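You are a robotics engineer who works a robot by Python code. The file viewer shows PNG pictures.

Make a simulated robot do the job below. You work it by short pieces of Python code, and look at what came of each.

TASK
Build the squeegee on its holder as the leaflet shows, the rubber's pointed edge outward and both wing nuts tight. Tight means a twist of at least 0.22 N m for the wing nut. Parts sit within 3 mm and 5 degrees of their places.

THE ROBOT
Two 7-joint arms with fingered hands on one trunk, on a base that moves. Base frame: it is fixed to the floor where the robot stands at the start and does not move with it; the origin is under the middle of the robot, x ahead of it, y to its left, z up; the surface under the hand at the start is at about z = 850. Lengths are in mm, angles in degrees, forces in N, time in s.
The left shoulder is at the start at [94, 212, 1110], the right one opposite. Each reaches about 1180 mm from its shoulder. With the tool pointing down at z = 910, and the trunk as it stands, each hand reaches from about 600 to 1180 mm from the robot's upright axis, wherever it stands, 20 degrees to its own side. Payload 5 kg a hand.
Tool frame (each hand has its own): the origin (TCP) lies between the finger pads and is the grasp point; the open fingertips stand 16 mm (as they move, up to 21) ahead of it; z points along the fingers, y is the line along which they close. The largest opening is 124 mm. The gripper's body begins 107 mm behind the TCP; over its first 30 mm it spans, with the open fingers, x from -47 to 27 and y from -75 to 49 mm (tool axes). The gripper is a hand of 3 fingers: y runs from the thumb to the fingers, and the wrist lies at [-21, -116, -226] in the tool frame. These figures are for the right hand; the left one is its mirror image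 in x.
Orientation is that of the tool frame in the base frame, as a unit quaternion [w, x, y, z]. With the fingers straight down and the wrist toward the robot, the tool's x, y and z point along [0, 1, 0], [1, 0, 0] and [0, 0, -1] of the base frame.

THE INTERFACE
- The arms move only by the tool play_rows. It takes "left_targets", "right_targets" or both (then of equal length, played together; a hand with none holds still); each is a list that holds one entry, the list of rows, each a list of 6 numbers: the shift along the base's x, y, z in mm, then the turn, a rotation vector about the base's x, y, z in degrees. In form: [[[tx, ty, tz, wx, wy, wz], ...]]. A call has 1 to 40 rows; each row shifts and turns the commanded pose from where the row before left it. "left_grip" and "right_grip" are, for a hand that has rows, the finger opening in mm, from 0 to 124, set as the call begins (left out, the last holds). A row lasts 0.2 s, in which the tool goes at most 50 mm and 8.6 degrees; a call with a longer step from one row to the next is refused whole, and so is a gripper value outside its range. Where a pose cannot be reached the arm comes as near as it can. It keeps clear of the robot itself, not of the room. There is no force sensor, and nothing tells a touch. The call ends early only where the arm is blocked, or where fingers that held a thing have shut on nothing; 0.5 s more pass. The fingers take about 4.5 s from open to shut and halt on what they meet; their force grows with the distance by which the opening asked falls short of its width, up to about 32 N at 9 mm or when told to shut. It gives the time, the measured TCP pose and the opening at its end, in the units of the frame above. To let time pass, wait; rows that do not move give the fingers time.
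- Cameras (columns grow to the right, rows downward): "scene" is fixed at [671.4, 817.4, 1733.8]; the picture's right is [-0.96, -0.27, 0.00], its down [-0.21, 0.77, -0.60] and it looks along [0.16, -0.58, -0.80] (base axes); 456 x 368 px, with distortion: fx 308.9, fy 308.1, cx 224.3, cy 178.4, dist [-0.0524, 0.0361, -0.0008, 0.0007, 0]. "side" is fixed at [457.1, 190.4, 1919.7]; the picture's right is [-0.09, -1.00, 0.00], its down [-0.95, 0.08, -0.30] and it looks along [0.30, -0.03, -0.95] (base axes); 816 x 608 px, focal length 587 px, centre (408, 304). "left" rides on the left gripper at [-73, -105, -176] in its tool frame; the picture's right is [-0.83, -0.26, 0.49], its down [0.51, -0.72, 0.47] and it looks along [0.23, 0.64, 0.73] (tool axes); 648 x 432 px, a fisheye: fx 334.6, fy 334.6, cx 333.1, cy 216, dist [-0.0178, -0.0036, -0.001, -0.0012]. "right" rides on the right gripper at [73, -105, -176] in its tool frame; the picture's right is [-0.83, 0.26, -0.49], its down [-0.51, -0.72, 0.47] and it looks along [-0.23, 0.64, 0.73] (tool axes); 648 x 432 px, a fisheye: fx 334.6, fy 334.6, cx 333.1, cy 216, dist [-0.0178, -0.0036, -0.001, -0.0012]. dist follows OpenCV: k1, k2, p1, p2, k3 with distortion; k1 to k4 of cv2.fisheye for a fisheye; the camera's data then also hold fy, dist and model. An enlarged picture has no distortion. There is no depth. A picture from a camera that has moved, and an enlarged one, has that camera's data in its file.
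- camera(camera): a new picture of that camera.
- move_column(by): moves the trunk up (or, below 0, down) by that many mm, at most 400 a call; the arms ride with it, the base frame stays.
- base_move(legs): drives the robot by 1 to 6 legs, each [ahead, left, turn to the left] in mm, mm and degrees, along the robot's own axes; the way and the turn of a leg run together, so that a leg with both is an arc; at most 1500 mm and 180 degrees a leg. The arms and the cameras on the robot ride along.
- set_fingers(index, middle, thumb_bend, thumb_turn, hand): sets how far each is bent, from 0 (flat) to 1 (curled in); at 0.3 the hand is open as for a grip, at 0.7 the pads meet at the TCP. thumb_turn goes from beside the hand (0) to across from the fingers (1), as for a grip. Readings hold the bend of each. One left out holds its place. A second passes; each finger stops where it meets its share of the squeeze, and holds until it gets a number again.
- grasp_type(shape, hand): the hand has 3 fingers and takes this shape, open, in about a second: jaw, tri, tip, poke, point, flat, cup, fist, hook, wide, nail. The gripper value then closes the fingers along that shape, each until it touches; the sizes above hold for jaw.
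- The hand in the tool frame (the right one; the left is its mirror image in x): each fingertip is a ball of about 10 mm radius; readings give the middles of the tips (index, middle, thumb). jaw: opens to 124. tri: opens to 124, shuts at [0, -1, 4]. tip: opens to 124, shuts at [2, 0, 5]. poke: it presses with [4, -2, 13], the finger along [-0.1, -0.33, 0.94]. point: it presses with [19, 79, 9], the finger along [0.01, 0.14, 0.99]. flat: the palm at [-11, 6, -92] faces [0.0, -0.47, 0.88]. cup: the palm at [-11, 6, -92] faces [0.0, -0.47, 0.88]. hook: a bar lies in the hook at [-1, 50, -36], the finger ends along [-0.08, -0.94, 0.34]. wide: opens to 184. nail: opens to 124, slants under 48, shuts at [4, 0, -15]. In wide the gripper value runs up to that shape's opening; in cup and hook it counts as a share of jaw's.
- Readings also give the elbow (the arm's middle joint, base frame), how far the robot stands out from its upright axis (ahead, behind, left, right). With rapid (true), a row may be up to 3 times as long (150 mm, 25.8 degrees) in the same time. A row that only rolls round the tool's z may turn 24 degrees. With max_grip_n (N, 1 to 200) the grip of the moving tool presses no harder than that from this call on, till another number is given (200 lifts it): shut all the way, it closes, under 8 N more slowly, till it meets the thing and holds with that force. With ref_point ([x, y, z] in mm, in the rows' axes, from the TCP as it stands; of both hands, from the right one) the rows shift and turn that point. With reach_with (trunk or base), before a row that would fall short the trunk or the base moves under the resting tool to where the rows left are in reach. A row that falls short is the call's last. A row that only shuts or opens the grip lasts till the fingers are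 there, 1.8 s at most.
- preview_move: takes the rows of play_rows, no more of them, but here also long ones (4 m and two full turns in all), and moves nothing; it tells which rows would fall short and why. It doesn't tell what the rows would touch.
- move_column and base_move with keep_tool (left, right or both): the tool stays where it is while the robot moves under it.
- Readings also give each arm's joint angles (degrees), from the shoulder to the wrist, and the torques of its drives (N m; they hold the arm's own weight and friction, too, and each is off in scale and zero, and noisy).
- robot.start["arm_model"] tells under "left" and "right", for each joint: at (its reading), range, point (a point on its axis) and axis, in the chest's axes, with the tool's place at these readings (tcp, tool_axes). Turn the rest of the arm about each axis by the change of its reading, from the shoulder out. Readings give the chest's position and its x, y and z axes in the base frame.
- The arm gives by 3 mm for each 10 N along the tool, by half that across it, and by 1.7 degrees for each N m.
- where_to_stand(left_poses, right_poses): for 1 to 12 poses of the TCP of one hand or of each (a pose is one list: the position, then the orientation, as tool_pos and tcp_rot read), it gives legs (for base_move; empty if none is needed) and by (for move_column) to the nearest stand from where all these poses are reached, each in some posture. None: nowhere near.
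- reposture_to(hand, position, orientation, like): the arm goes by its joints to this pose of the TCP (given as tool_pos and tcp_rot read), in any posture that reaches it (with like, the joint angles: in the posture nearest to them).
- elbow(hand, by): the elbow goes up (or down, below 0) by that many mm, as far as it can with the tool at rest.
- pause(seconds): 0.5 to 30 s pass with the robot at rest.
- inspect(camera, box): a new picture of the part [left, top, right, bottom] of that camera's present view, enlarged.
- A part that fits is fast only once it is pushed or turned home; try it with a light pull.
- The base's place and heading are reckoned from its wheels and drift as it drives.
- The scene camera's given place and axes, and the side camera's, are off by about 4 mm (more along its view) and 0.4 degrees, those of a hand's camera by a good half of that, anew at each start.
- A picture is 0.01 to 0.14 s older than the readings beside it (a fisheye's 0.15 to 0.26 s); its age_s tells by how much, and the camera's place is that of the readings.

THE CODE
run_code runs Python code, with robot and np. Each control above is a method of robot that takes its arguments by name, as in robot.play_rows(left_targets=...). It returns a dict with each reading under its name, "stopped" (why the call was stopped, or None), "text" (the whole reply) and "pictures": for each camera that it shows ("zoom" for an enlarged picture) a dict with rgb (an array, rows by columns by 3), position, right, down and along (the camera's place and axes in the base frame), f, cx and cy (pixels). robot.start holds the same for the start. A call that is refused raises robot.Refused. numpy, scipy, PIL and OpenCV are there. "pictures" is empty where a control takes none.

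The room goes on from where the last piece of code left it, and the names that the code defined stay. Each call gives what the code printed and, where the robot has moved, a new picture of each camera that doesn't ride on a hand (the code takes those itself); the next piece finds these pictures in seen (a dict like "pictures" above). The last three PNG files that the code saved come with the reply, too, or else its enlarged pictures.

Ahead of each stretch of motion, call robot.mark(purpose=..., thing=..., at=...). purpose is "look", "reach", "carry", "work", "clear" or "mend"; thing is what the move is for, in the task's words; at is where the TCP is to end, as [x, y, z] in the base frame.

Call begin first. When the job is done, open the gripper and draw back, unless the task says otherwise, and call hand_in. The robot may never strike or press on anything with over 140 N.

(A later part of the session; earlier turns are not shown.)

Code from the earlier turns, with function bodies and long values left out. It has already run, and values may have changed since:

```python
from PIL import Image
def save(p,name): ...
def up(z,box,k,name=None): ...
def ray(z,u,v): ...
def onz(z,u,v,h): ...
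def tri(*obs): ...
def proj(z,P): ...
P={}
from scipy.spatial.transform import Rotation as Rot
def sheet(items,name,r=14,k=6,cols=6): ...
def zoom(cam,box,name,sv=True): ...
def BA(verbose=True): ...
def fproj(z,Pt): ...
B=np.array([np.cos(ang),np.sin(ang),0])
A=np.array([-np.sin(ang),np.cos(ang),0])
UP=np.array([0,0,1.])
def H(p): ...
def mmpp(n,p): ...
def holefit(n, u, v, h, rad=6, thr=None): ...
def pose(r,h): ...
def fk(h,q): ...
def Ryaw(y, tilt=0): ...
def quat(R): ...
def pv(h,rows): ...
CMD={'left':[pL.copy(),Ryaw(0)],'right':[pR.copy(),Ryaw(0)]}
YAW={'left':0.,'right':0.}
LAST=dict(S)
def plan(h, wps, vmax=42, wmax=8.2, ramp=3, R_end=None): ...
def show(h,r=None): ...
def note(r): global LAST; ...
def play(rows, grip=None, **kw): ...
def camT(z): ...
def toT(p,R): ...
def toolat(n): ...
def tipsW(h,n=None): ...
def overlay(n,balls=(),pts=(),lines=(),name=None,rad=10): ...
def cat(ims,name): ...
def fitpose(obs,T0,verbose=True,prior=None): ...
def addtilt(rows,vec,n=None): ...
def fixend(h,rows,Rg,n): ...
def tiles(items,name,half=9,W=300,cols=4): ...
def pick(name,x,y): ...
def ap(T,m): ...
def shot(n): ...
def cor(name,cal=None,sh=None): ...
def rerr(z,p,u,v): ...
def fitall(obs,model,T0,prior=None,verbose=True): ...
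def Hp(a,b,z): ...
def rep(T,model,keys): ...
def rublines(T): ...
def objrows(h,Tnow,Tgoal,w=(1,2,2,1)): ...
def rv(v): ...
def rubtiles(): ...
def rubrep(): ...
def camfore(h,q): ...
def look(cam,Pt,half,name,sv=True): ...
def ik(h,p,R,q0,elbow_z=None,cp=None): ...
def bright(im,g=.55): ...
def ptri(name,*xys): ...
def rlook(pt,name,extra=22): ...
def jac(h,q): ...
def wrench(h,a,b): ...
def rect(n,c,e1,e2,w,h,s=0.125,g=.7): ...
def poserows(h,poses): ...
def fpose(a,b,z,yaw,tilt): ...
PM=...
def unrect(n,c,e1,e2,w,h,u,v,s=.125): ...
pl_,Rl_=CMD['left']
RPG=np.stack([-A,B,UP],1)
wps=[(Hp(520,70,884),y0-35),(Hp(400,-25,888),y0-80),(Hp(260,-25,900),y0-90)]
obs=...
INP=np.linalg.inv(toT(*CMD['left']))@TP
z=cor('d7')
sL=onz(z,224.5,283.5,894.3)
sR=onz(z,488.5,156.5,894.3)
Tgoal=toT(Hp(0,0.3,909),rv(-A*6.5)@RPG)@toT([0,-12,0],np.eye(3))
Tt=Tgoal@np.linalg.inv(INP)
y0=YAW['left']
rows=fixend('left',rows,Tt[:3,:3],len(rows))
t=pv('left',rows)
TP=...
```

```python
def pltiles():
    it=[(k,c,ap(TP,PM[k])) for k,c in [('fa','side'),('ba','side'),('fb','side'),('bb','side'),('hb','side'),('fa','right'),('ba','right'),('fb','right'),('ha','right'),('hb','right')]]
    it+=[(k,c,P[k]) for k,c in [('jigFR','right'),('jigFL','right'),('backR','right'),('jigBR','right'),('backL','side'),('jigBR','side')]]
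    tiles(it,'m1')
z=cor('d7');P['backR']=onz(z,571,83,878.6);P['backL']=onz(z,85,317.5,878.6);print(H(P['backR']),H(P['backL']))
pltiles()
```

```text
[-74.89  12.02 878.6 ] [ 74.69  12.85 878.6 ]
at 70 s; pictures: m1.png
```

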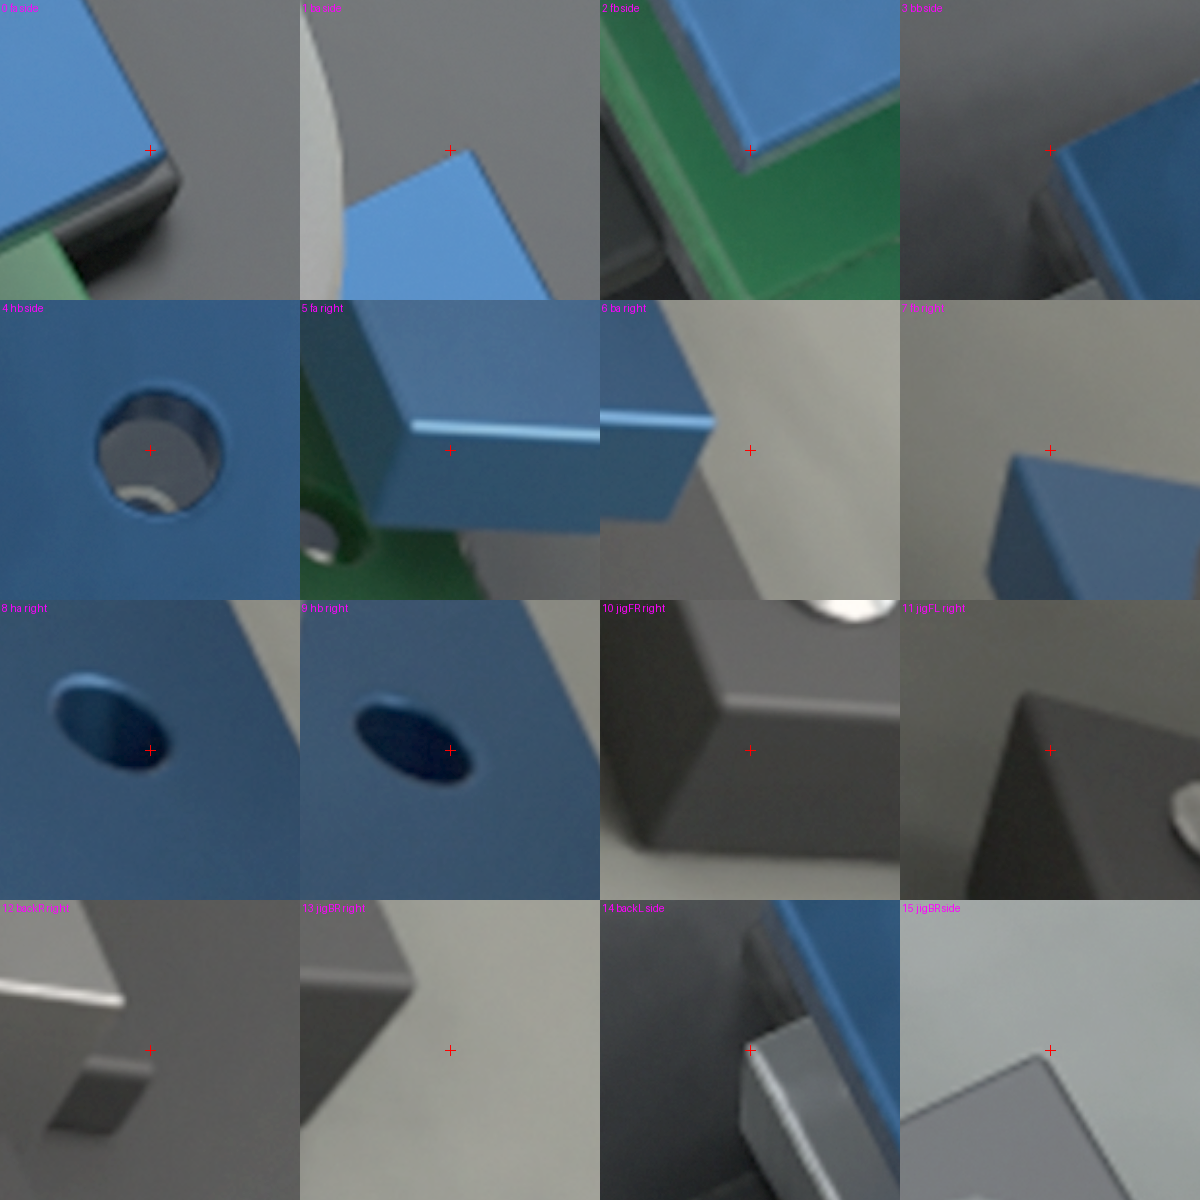

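```python
_,n,u,v=pick('m1',1042,1053);P['jigBR']=onz(cor(n),u,v,862.4);print(H(P['jigBR']))
obs=[pick('m1',*xy) for xy in[(166,151),(468,148),(754,154),(1058,150),(160,452),(411,425),(716,421),(1015,454),(112,722),(414,740),(722,703),(1025,691),(125,1001),(415,985)]]
TP=fitall(obs,PM,TP)
PM['ha0']=(40,12,-7.5);PM['hb0']=(-40,12,-7.5)
def plrep():
    rep(TP,PM,['fa0','fb0','ba0','bb0','ha','hb','ha0','hb0']);e=Rot.from_matrix(TP[:3,:3]@RPG.T).as_rotvec(degrees=True);print('rot A,B,z',e@A,e@B,e[2])
plrep()
```

```text
[-109.6    63.75  862.4 ]
right [ 1.87  1.37 -0.96 -0.21  0.02 -0.1 ]
[('fa', 'side', 0.31), ('ba', 'side', 0.23), ('fb', 'side', 0.2), ('bb', 'side', 0.19), ('hb', 'side', 0.02), ('fa', 'right', 0.13), ('ba', 'right', 0.16), ('fb', 'right', 0.02), ('ha', 'right', 0.25), ('hb', 'right', 0.06), ('jigFR', 'right', 0.08), ('jigFL', 'right', 0.13), ('backR', 'right', 0.28), ('jigBR', 'right', 0.11)] sd [0.09 0.09 0.17 0.19 0.28 0.07]
{'fa0': [-75.37, -35.72, 896.5], 'fb0': [73.62, -34.93, 894.28], 'ba0': [-75.54, 13.4, 902.65], 'bb0': [73.45, 14.19, 900.44], 'ha': [-40.88, -0.0, 908.0], 'hb': [39.11, 0.42, 906.81], 'ha0': [-41.0, 0.93, 900.55], 'hb0': [38.99, 1.35, 899.37]}
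rot A,B,z -7.142022038338857 -0.8695214867731883 -0.2519604663281851
at 70 s; pictures: none, as the robot has not moved
```

```python
SC=(sL+sR)/2;ys=-np.degrees(np.arctan2((sL-sR)@B,(sL-sR)@A))
Tgoal=toT(np.r_[SC[:2],900.2],rv(UP*ys)@rv(-A*6.8)@RPG)@toT([0,-12,3.75],np.eye(3))
r=play({'left':objrows('left',TP,Tgoal,w=(1,1))});show('left');TP=Tgoal;pltiles()
```

```text
shift [-0.96  0.42 -3.42] turn [ 0.66  0.64 -0.15]
left t 71.1 pos [790.6  65.3 911.6] cmd [788.78  64.94 910.65] yaw -159.58 roterr [-0.28 -0.37  0.1 ] gap 40.8 stopped None
  tips [[-9.0, 29.2, 3.9], [16.8, 32.2, 5.5], [-0.7, -26.9, 3.2]] bend [0.58, 0.55, 0.57, 1.0] 
  q [125.2, 18.8, -89.7, 54.6, 131.9, -113.1, -115.0] tq [51.11, -0.68, 15.13, -0.2, 1.14, -0.75, 0.32] elbow [557.6, 332.5, 1113.4] chest [79.0, 0.9, 1121.7]
at 71 s; pictures: scene, side, m1.png
```

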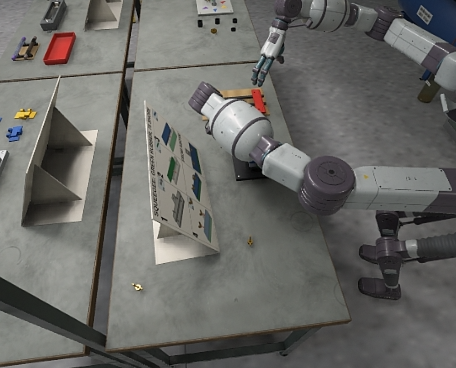

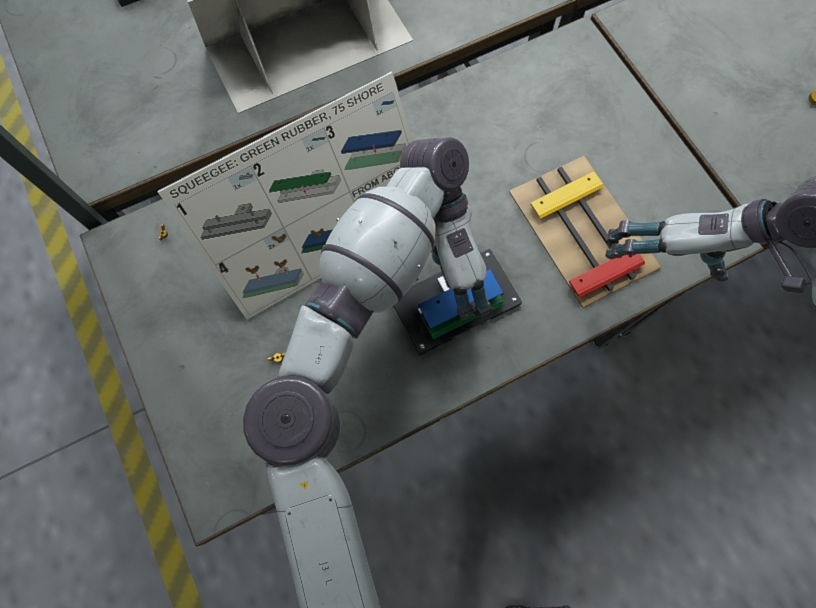

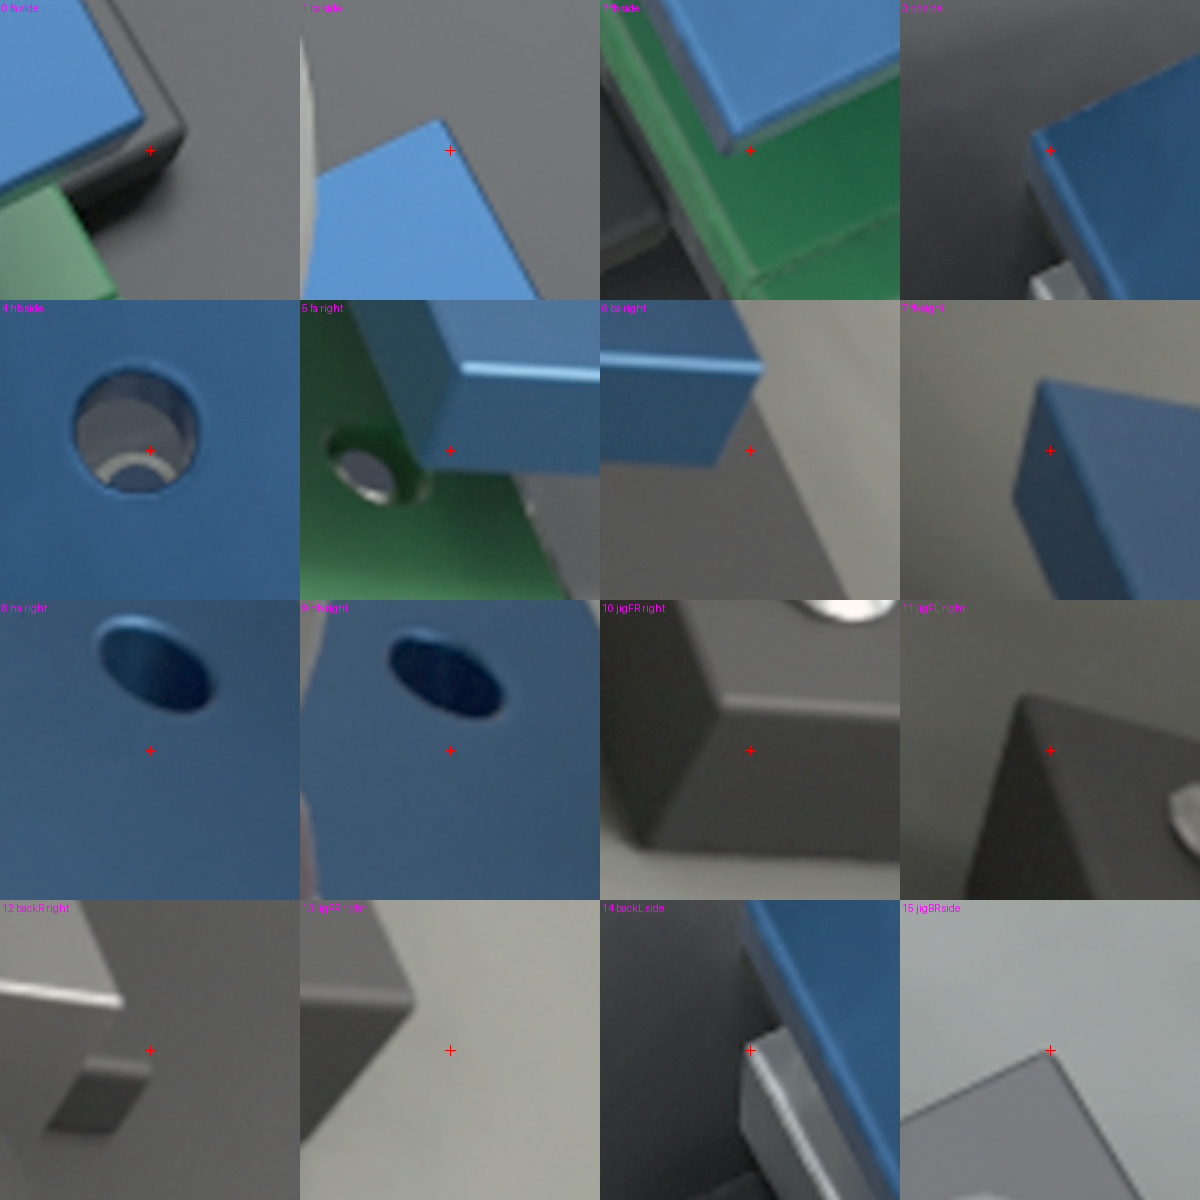

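```python
obs=[pick('m1',*xy) for xy in[(144,119),(442,117),(737,135),(1035,133),(136,431),(461,367),(765,367),(1041,378),(156,664),(447,674),(720,704),(1023,694),(123,1002),(416,1001)]]
TP=fitall(obs,PM,TP);plrep()
_,n,u,v=pick('m1',137,494);print('stud seen',H(onz(cor(n),u,v,894.3)))
```

```text
right [ 1.    1.56 -0.73 -0.17  0.12 -0.09]
[('fa', 'side', 0.11), ('ba', 'side', 0.16), ('fb', 'side', 0.18), ('bb', 'side', 0.08), ('hb', 'side', 0.1), ('fa', 'right', 0.07), ('ba', 'right', 0.33), ('fb', 'right', 0.11), ('ha', 'right', 0.13), ('hb', 'right', 0.04), ('jigFR', 'right', 0.16), ('jigFL', 'right', 0.1), ('backR', 'right', 0.1), ('jigBR', 'right', 0.24)] sd [0.09 0.09 0.17 0.18 0.28 0.07]
{'fa0': [-74.04, -35.48, 895.06], 'fb0': [74.94, -34.66, 893.25], 'ba0': [-74.24, 13.66, 901.02], 'bb0': [74.75, 14.48, 899.22], 'ha': [-39.6, 0.29, 906.51], 'hb': [40.4, 0.73, 905.54], 'ha0': [-39.69, 1.2, 899.07], 'hb0': [40.3, 1.63, 898.1]}
rot A,B,z -6.919188346275798 -0.7111667337174479 -0.27184370642193667
stud seen [ 40.08   0.1  894.3 ]
at 71 s; pictures: none, as the robot has not moved
```

```python
d=-B*1.1-A*0.2;before=LAST
rows=[[*(d*.6-UP*.8),0,0,0],[*(d*.4-UP*1.2),0,0,0]]+[[0,0,-2,0,0,0]]*4
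r=play({'left':rows});show('left');TP[:3,3]+=d-UP*10;pltiles();print(wrench('left',before,LAST))
look('right',TP[:3,3],60,'r12')
```

```text
left t 72.7 pos [788.7  64.  900.2] cmd [787.84  64.34 900.65] yaw -159.58 roterr [-0.28  0.05  0.02] gap 40.7 stopped None
  tips [[-9.0, 29.2, 3.9], [16.8, 32.2, 5.5], [-0.7, -26.9, 3.2]] bend [0.58, 0.55, 0.57, 1.0] 
  q [124.3, 18.7, -89.5, 54.5, 131.6, -113.0, -115.3] tq [51.79, -1.36, 15.11, 1.46, 1.34, -0.67, 0.43] elbow [557.8, 331.7, 1101.0] chest [79.1, 0.8, 1121.7]
[ 8.13 -0.01 -0.69  0.09  1.57 -0.52]
at 73 s; pictures: scene, side, m1.png, r12.png
```

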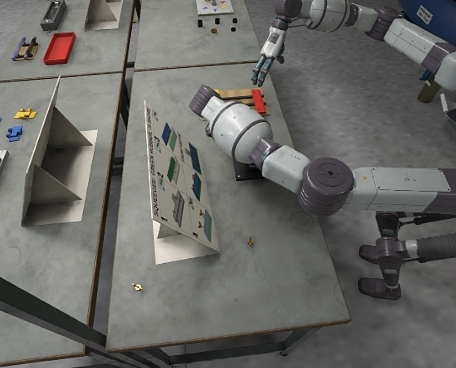

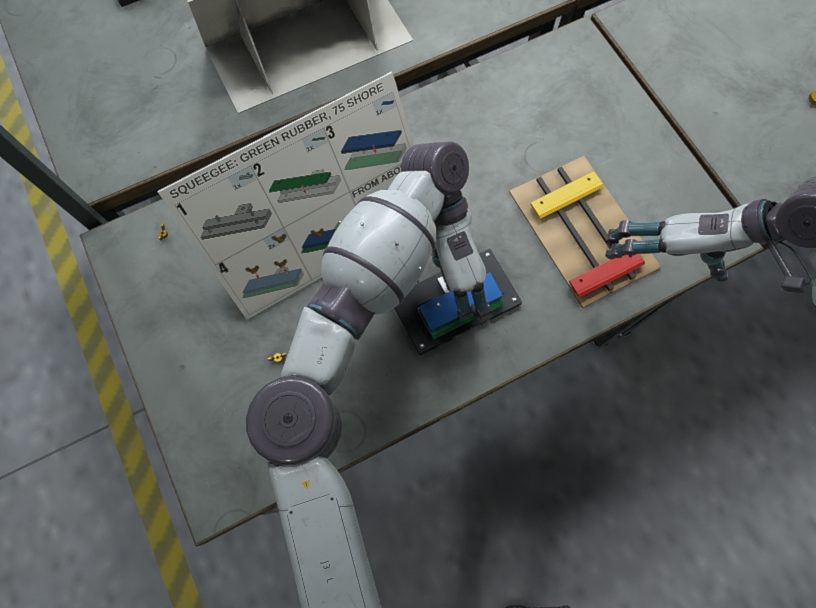

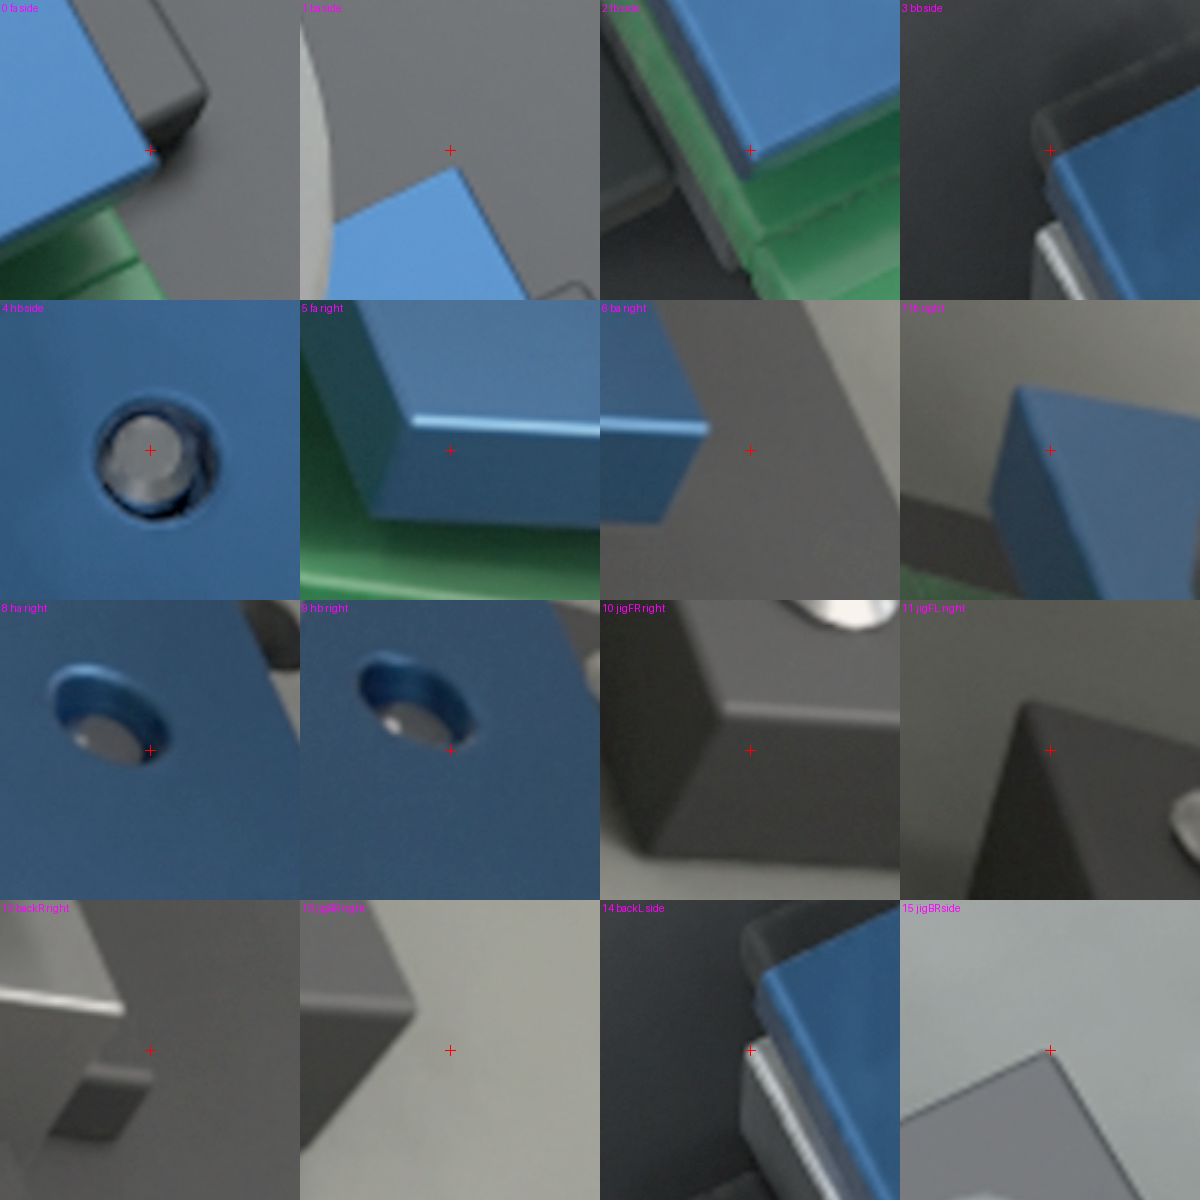

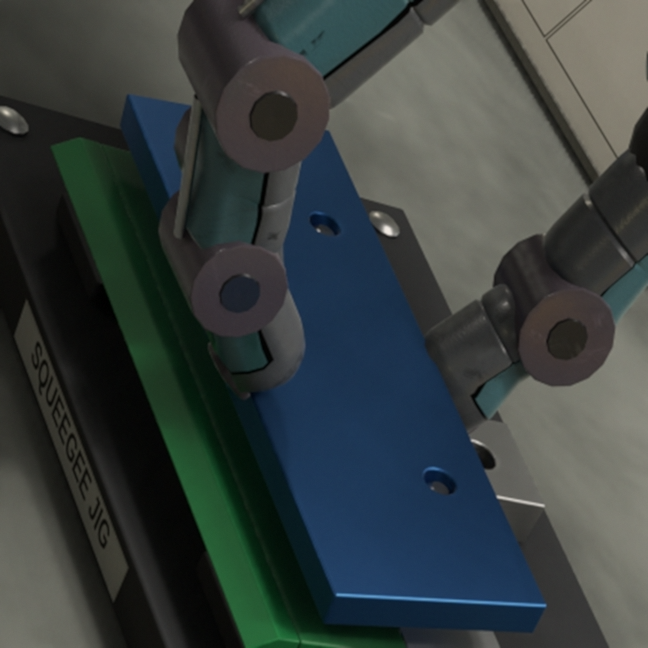

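```python
d=B*.4+A*.3-UP*4.8
r=play({'left':[[*(d/3),0,0,0]]*3});show('left')
robot.mark(purpose='clear',thing='blue clamp plate',at=[float(x) for x in CMD['left'][0]])
r=play({'left':[[0]*6]},grip={'left':62});show('left')
look('right',Hp(0,-10,885),70,'r12');look('side',Hp(0,-10,885),110,'d12')
```

```text
left t 73.5 pos [788.6  65.3 896.8] cmd [788.1   64.77 895.85] yaw -159.58 roterr [-0.28  0.05  0.02] gap 40.7 stopped None
  tips [[-9.0, 29.2, 3.9], [16.8, 32.2, 5.5], [-0.7, -26.9, 3.2]] bend [0.58, 0.55, 0.57, 1.0] 
  q [124.0, 18.8, -89.4, 54.5, 131.2, -112.8, -115.5] tq [48.65, -0.05, 13.67, 0.89, 0.88, -0.73, 0.28] elbow [560.2, 333.5, 1099.5] chest [78.7, 0.6, 1121.8]
left t 75.2 pos [788.2  63.9 899.1] cmd [788.1   64.77 895.85] yaw -159.58 roterr [ 0.03 -0.3   0.01] gap 64.8 stopped None
  tips [[-9.5, 41.2, 5.1], [16.1, 41.4, 4.0], [0.5, -45.1, 2.9]] bend [0.5, 0.5, 0.5, 1.0] 
  q [124.2, 18.9, -89.4, 54.9, 131.1, -112.6, -115.2] tq [45.45, 0.2, 12.67, 0.28, 0.14, 0.1, 0.22] elbow [557.3, 334.3, 1103.6] chest [76.6, 0.7, 1121.0]
at 75 s; pictures: scene, side, r12.png, d12.png
```

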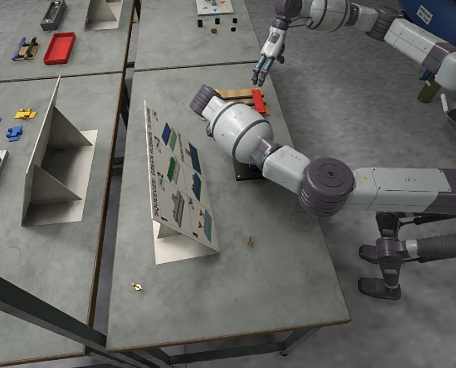

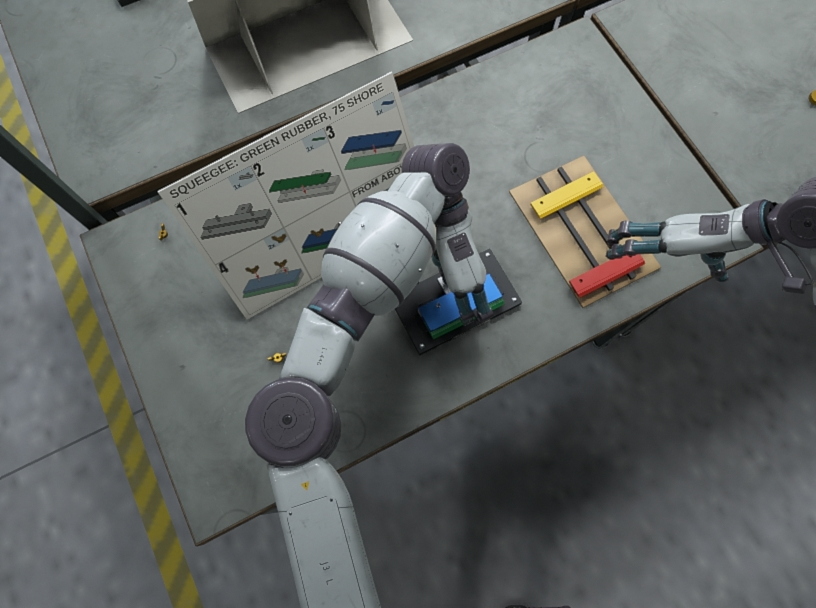

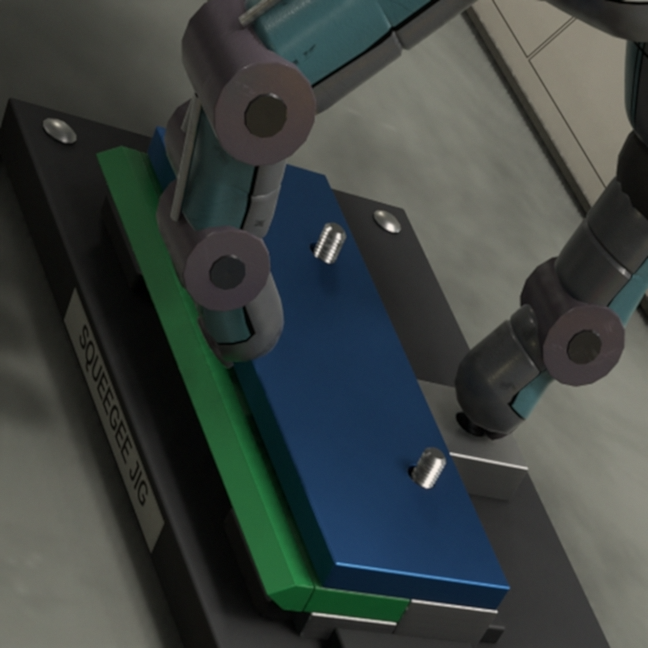

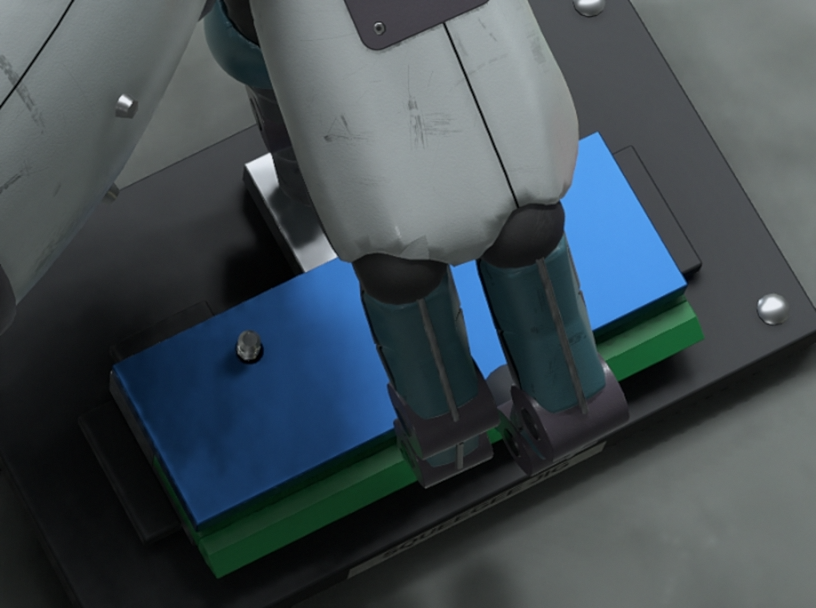

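```python
robot.mark(purpose='clear',thing='blue clamp plate',at=[float(x) for x in CMD['left'][0]+[0,0,42]])
r=play({'left':[[0,0,z,0,0,0] for z in(6,12,14,10)]})
N1=P['n1'].copy();yn=10.7;ux=Ryaw(yn)[:,0];uy=Ryaw(yn)[:,1];T=N1+ux*3.5
robot.mark(purpose='reach',thing='wing nut',at=[float(T[0]),float(T[1]),846.])
r=note(robot.grasp_type(shape='nail',hand='left'))
rows=plan('left',[(Hp(150,-15,945),-90),(Hp(320,25,915),-10),(np.r_[T[:2],874.],yn)]);rows=fixend('left',rows,Ryaw(yn),len(rows)-3)
print(len(rows),max(np.linalg.norm(x[3:]) for x in rows));t=pv('left',rows);print(t)
if t.startswith('every'):
    r=play({'left':rows},grip={'left':32},max_grip_n=30);show('left')
    look('left',N1+[0,0,15],55,'l13',0);tp=tipsW('left','l13');print(tp,N1)
    look('side',N1+[0,0,15],70,'d13',0);look('scene',N1+[0,0,15],70,'s13',0);rlook(N1+[0,0,15],'r13',40)
    overlay('l13',tp,[N1],name='a');cat([overlay(n,tp,[N1]) for n in('d13','s13')],'b');rect('r13',np.r_[N1[:2],880],uy,UP,70,40).save('c.png')
```

```text
23 8.113427477592927
every row is in reach
left fingertips at the last pose, as now bent (base frame): [[779.0, 420.0, 858.0], [718.0, 428.0, 930.0], [645.0, 396.0, 886.0]]
left t 83.1 pos [715.3 409.  876.2] cmd [714.3  409.14 874.  ] yaw 7.93 roterr [-0.08 -0.07 -0.06] gap 32.3 stopped None
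  tips [[-4.7, 26.0, -14.3], [13.1, -4.7, -56.4], [-3.1, -26.8, -17.3]] bend [0.71, 0.93, 0.5, 1.0] 
  q [141.5, 74.0, -108.7, 110.0, 76.1, -64.6, 52.1] tq [27.4, -9.29, 19.17, -0.16, -0.48, 0.8, 0.21] elbow [255.7, 662.7, 1145.8] chest [77.4, 0.7, 1121.3]
[array([743.65, 410.54, 885.27]), array([717.47, 427.61, 930.6 ]), array([692.79, 403.16, 897.85])] [714.95 405.7  858.42]
at 83 s; pictures: scene, side, a.png, b.png, c.png
```

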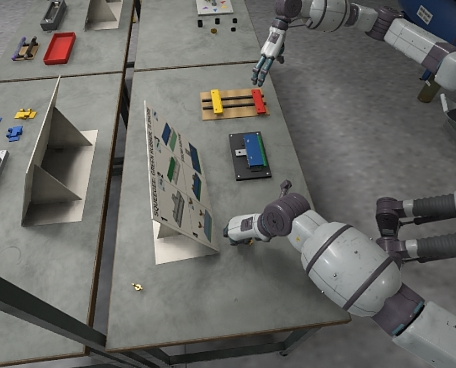

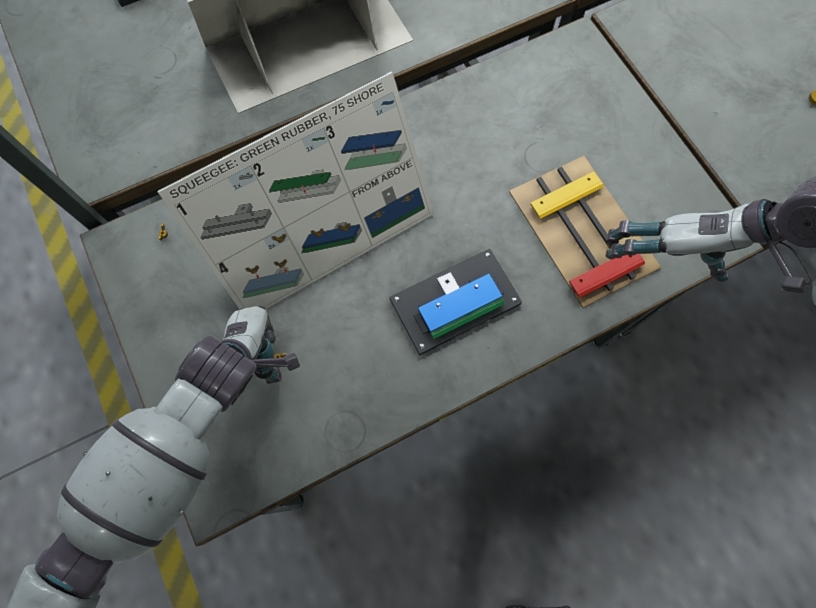

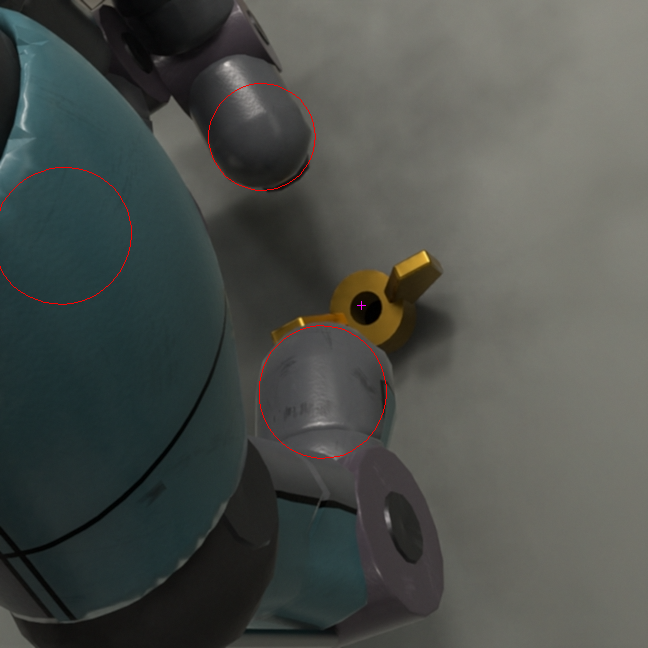

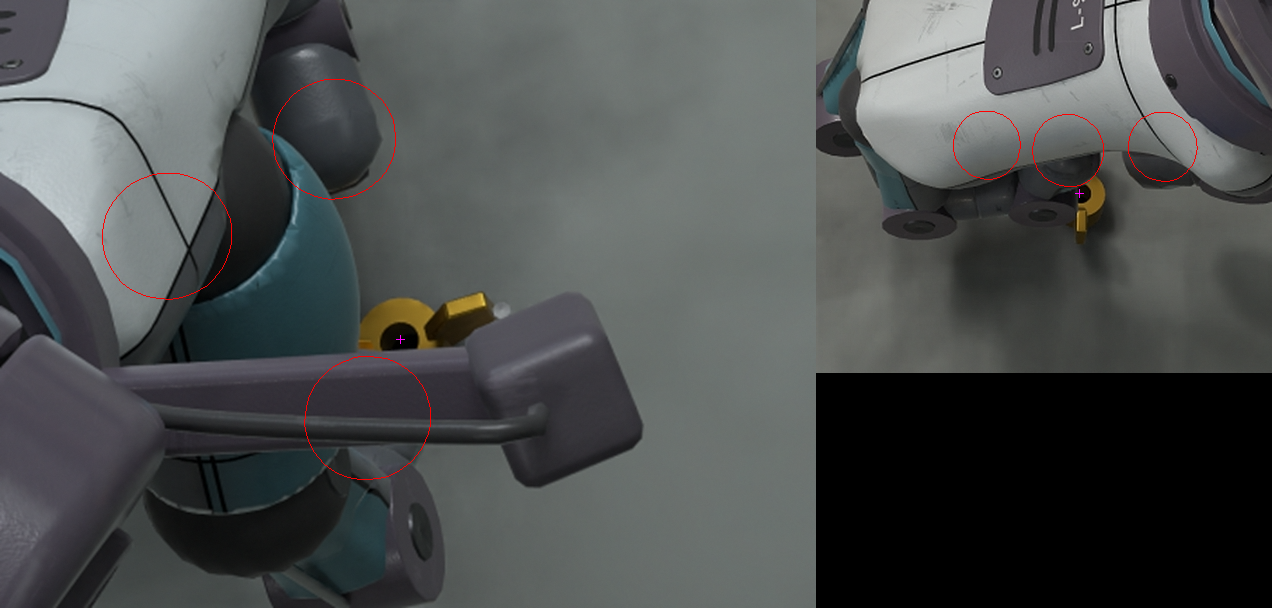

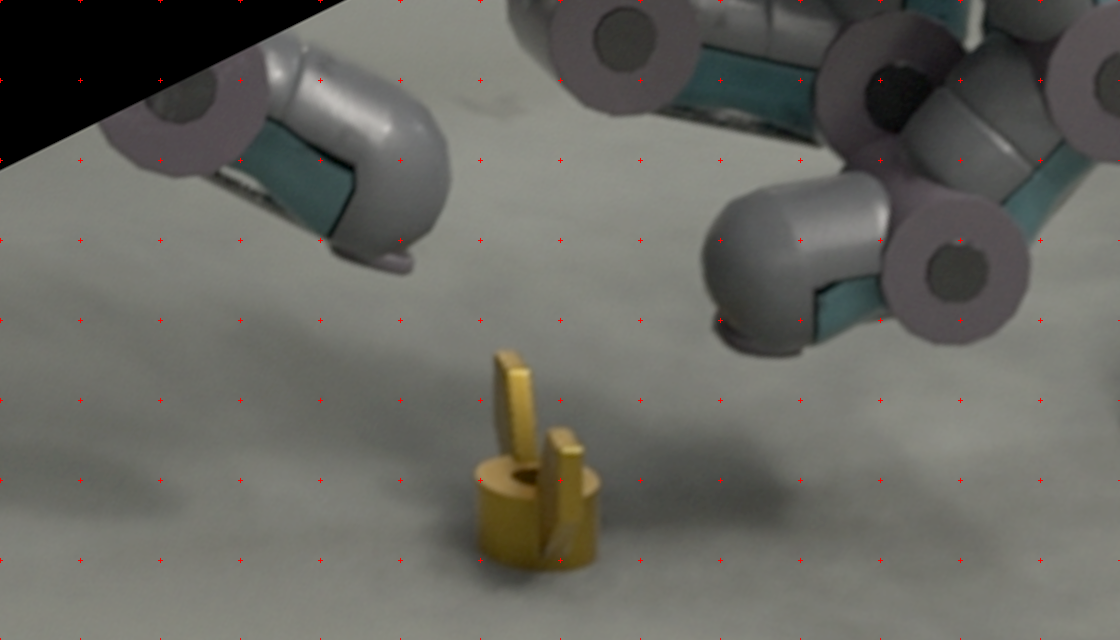

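```python
from scipy.spatial.transform import Slerp
def yawof(R): return np.degrees(np.arctan2(R[1,1],R[0,1]))
def syncyaw(h):
    y=yawof(CMD[h][1]);YAW[h]=y+360*round((YAW[h]-y)/360)
PC=np.array([-3.9,-0.4,-15.8])
def path(h,wps,ref=np.zeros(3),Rend=None,**kw):
    # waypoints of the tool point ref; the lean blends smoothly to that of Rend
    syncyaw(h);p0,R0=CMD[h];save_=p0.copy();CMD[h][0]=p0+R0@ref
    rows=np.array(plan(h,wps,**kw));c0=CMD[h][0];CMD[h][0]=save_
    C=c0+np.cumsum(rows[:,:3],0);Y=YAW[h]+np.cumsum(rows[:,5])
    L0=Ryaw(YAW[h]).T@R0;L1=L0 if Rend is None else Ryaw(Y[-1]).T@Rend
    sl=Slerp([0,1],Rot.from_matrix([L0,L1]));n=len(rows);poses=[]
    for i in range(n):
        s=min(1,(i+1)/max(1,n-1));s=s*s*(3-2*s);R=Ryaw(Y[i])@sl(s).as_matrix();poses.append((C[i]-R@ref,R))
    return poserows(h,poses)
def pc(h='left',ref=None): return CMD[h][0]+CMD[h][1]@(PC if ref is None else ref)
OFF=(N1+ux*1.5+uy*4.3+UP*32.4)-pc();print('true minus commanded',OFF)
before=LAST
rows=path('left',[(N1+UP*2.4-OFF,yn)],PC,Ryaw(yn,-2.3),vmax=7,ramp=2);print(len(rows))
r=play({'left':rows},grip={'left':26});show('left');print(wrench('left',before,LAST))
def nutviews(c,tag='13'):
    look('left',c,40,'l'+tag,0);tp=tipsW('left','l'+tag);print(tp[0],tp[2],c)
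    rlook(c,'r'+tag,30);R=CMD['left'][1];e=np.r_[R[:2,1],0];e/=np.linalg.norm(e)
    cat([overlay('l'+tag,[tp[0],tp[2]],[c]),rect('r'+tag,c,e,UP,40,30,s=.1)],'a')
nutviews(N1)
```

```text
true minus commanded [1.62 0.79 0.94]
6
left t 84.7 pos [714.1 408.5 845.6] cmd [713.63 408.93 844.11] yaw 10.32 roterr [ 0.03 -0.06  0.01] gap 26.8 stopped None
  tips [[-4.6, 23.7, -14.8], [12.3, -4.1, -56.9], [-3.1, -23.8, -15.8]] bend [0.71, 0.93, 0.5, 1.0] 
  q [137.6, 76.7, -110.0, 118.7, 53.7, -60.5, 64.2] tq [25.03, -7.18, 19.4, 0.01, -0.94, 0.93, 0.18] elbow [239.1, 669.4, 1127.9] chest [77.5, 0.6, 1121.3]
[ 4.16 -2.32  1.67  0.32  1.62  0.26]
[736.92 408.46 860.41] [689.98 401.09 859.59] [714.95 405.7  858.42]
at 85 s; pictures: scene, side, a.png
```

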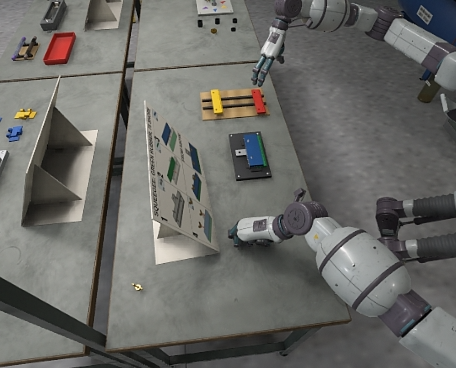

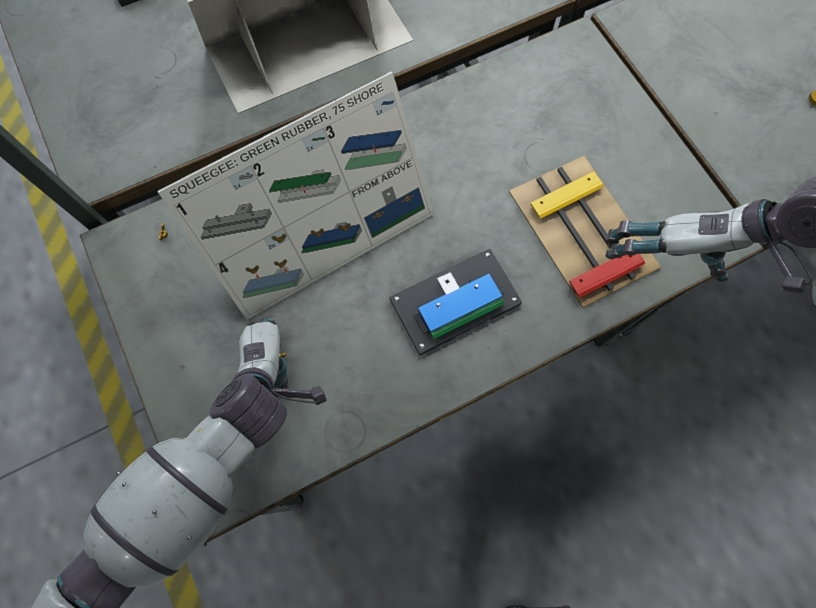

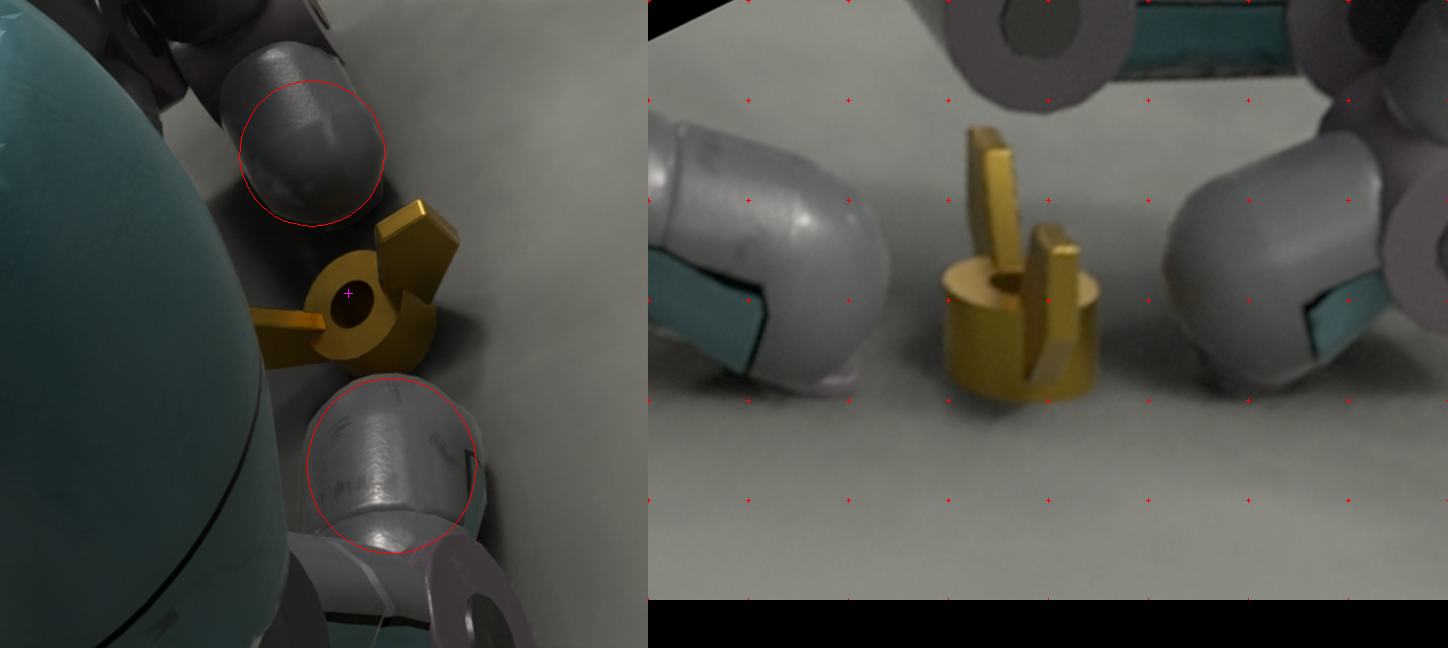

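```python
r=play({'left':[[0]*6]},grip={'left':0},max_grip_n=6);show('left')
nutviews(N1);Image.open('a.png').save('b.png')
if 11<LAST['left_finger_gap']<19:
    robot.mark(purpose='carry',thing='wing nut',at=[float(sR[0]),float(sR[1]),890.])
    r=play({'left':[[0,0,z,0,0,0] for z in(4,8,8,5)]});show('left');nutviews(N1+UP*25)
```

```text
left t 86.4 pos [714.1 408.6 845.9] cmd [713.63 408.93 844.11] yaw 10.32 roterr [ 0.03 -0.06  0.01] gap 8.6 stopped None
  tips [[-5.6, 13.4, -13.7], [13.3, -5.1, -64.3], [-2.3, -17.9, -17.5]] bend [0.74, 0.97, 0.5, 1.0] 
  q [137.6, 76.7, -110.0, 118.7, 53.7, -60.5, 64.1] tq [25.42, -6.99, 18.52, 0.29, -0.77, 0.7, 0.28] elbow [239.1, 669.4, 1127.9] chest [77.4, 0.6, 1121.3]
[727.01 405.7  859.14] [695.53 403.08 861.75] [714.95 405.7  858.42]
at 86 s; pictures: scene, side, a.png, b.png
```

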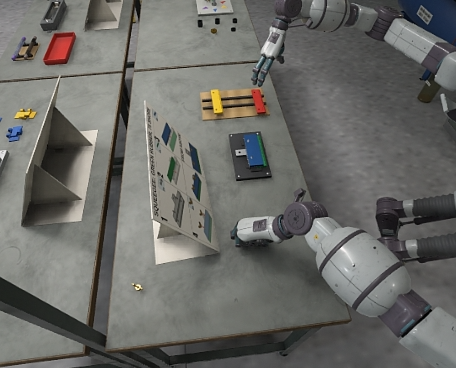

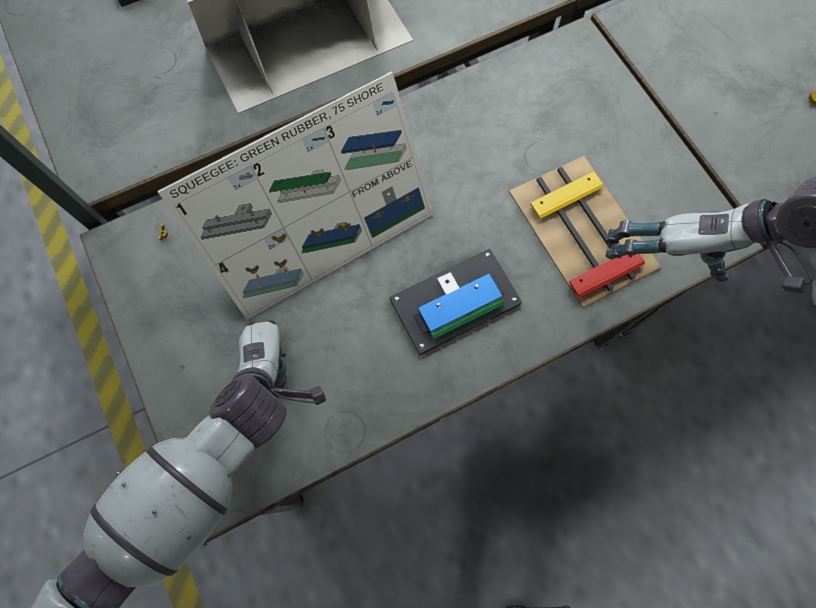

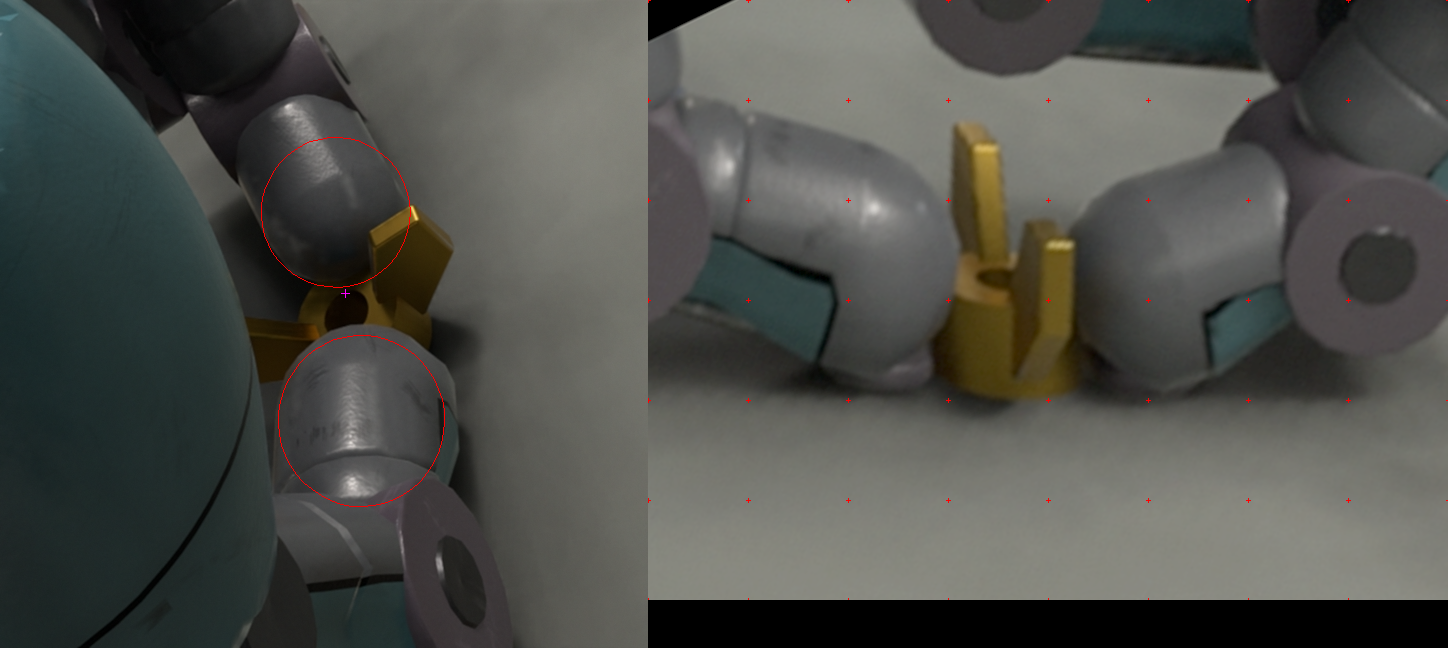

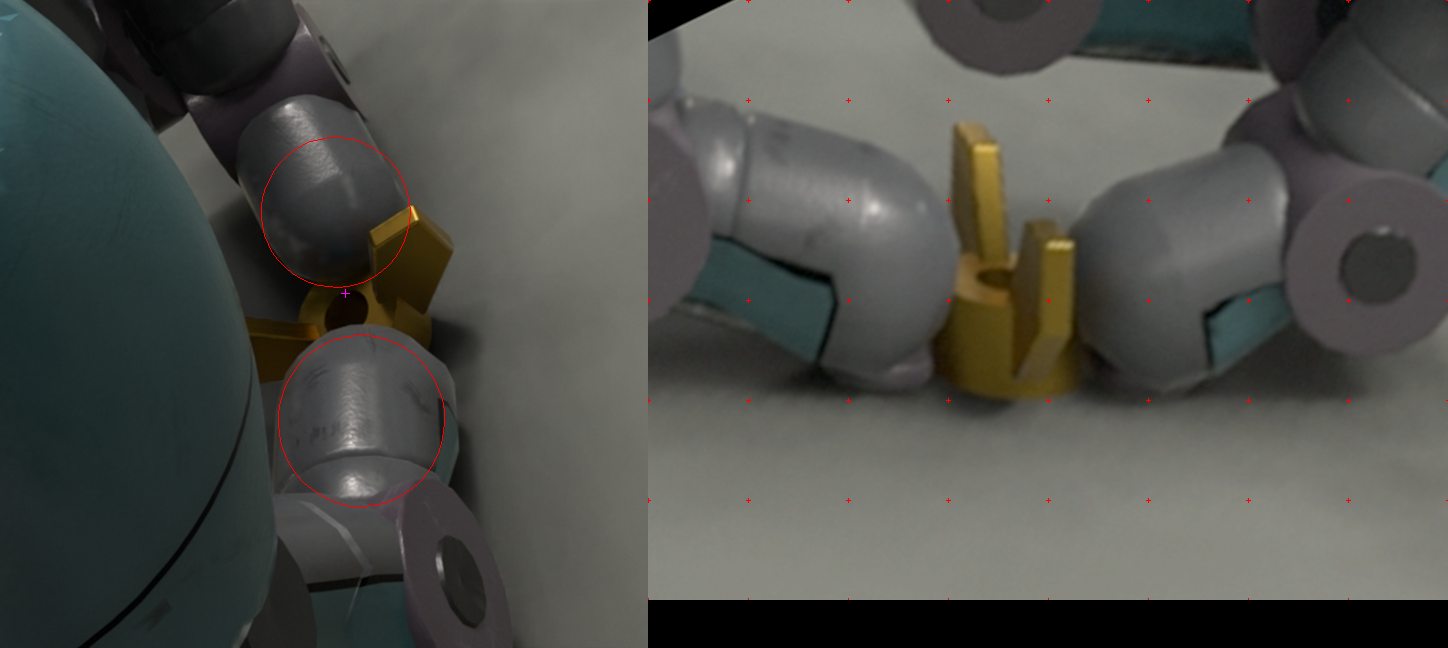

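```python
robot.mark(purpose='carry',thing='wing nut',at=[float(sR[0]),float(sR[1]),890.])
r=play({'left':[[0,0,z,0,0,0] for z in(4,8,8,5)]});show('left');nutviews(N1+UP*24)
```

```text
left t 87.6 pos [714.7 406.8 870.9] cmd [713.63 408.93 869.11] yaw 10.32 roterr [ 0.03 -0.06  0.01] gap 8.4 stopped None
  tips [[-5.4, 11.4, -14.8], [12.8, -3.6, -70.7], [-2.3, -17.9, -17.5]] bend [0.74, 1.0, 0.5, 1.0] 
  q [140.9, 76.8, -110.5, 118.9, 56.3, -62.0, 62.7] tq [24.7, -8.88, 18.15, -0.61, -1.09, 0.88, 0.33] elbow [233.4, 670.4, 1138.5] chest [78.0, -0.6, 1122.3]
[725.69 405.74 886.11] [696.25 403.34 887.69] [714.95 405.7  882.42]
at 88 s; pictures: scene, side, a.png
```

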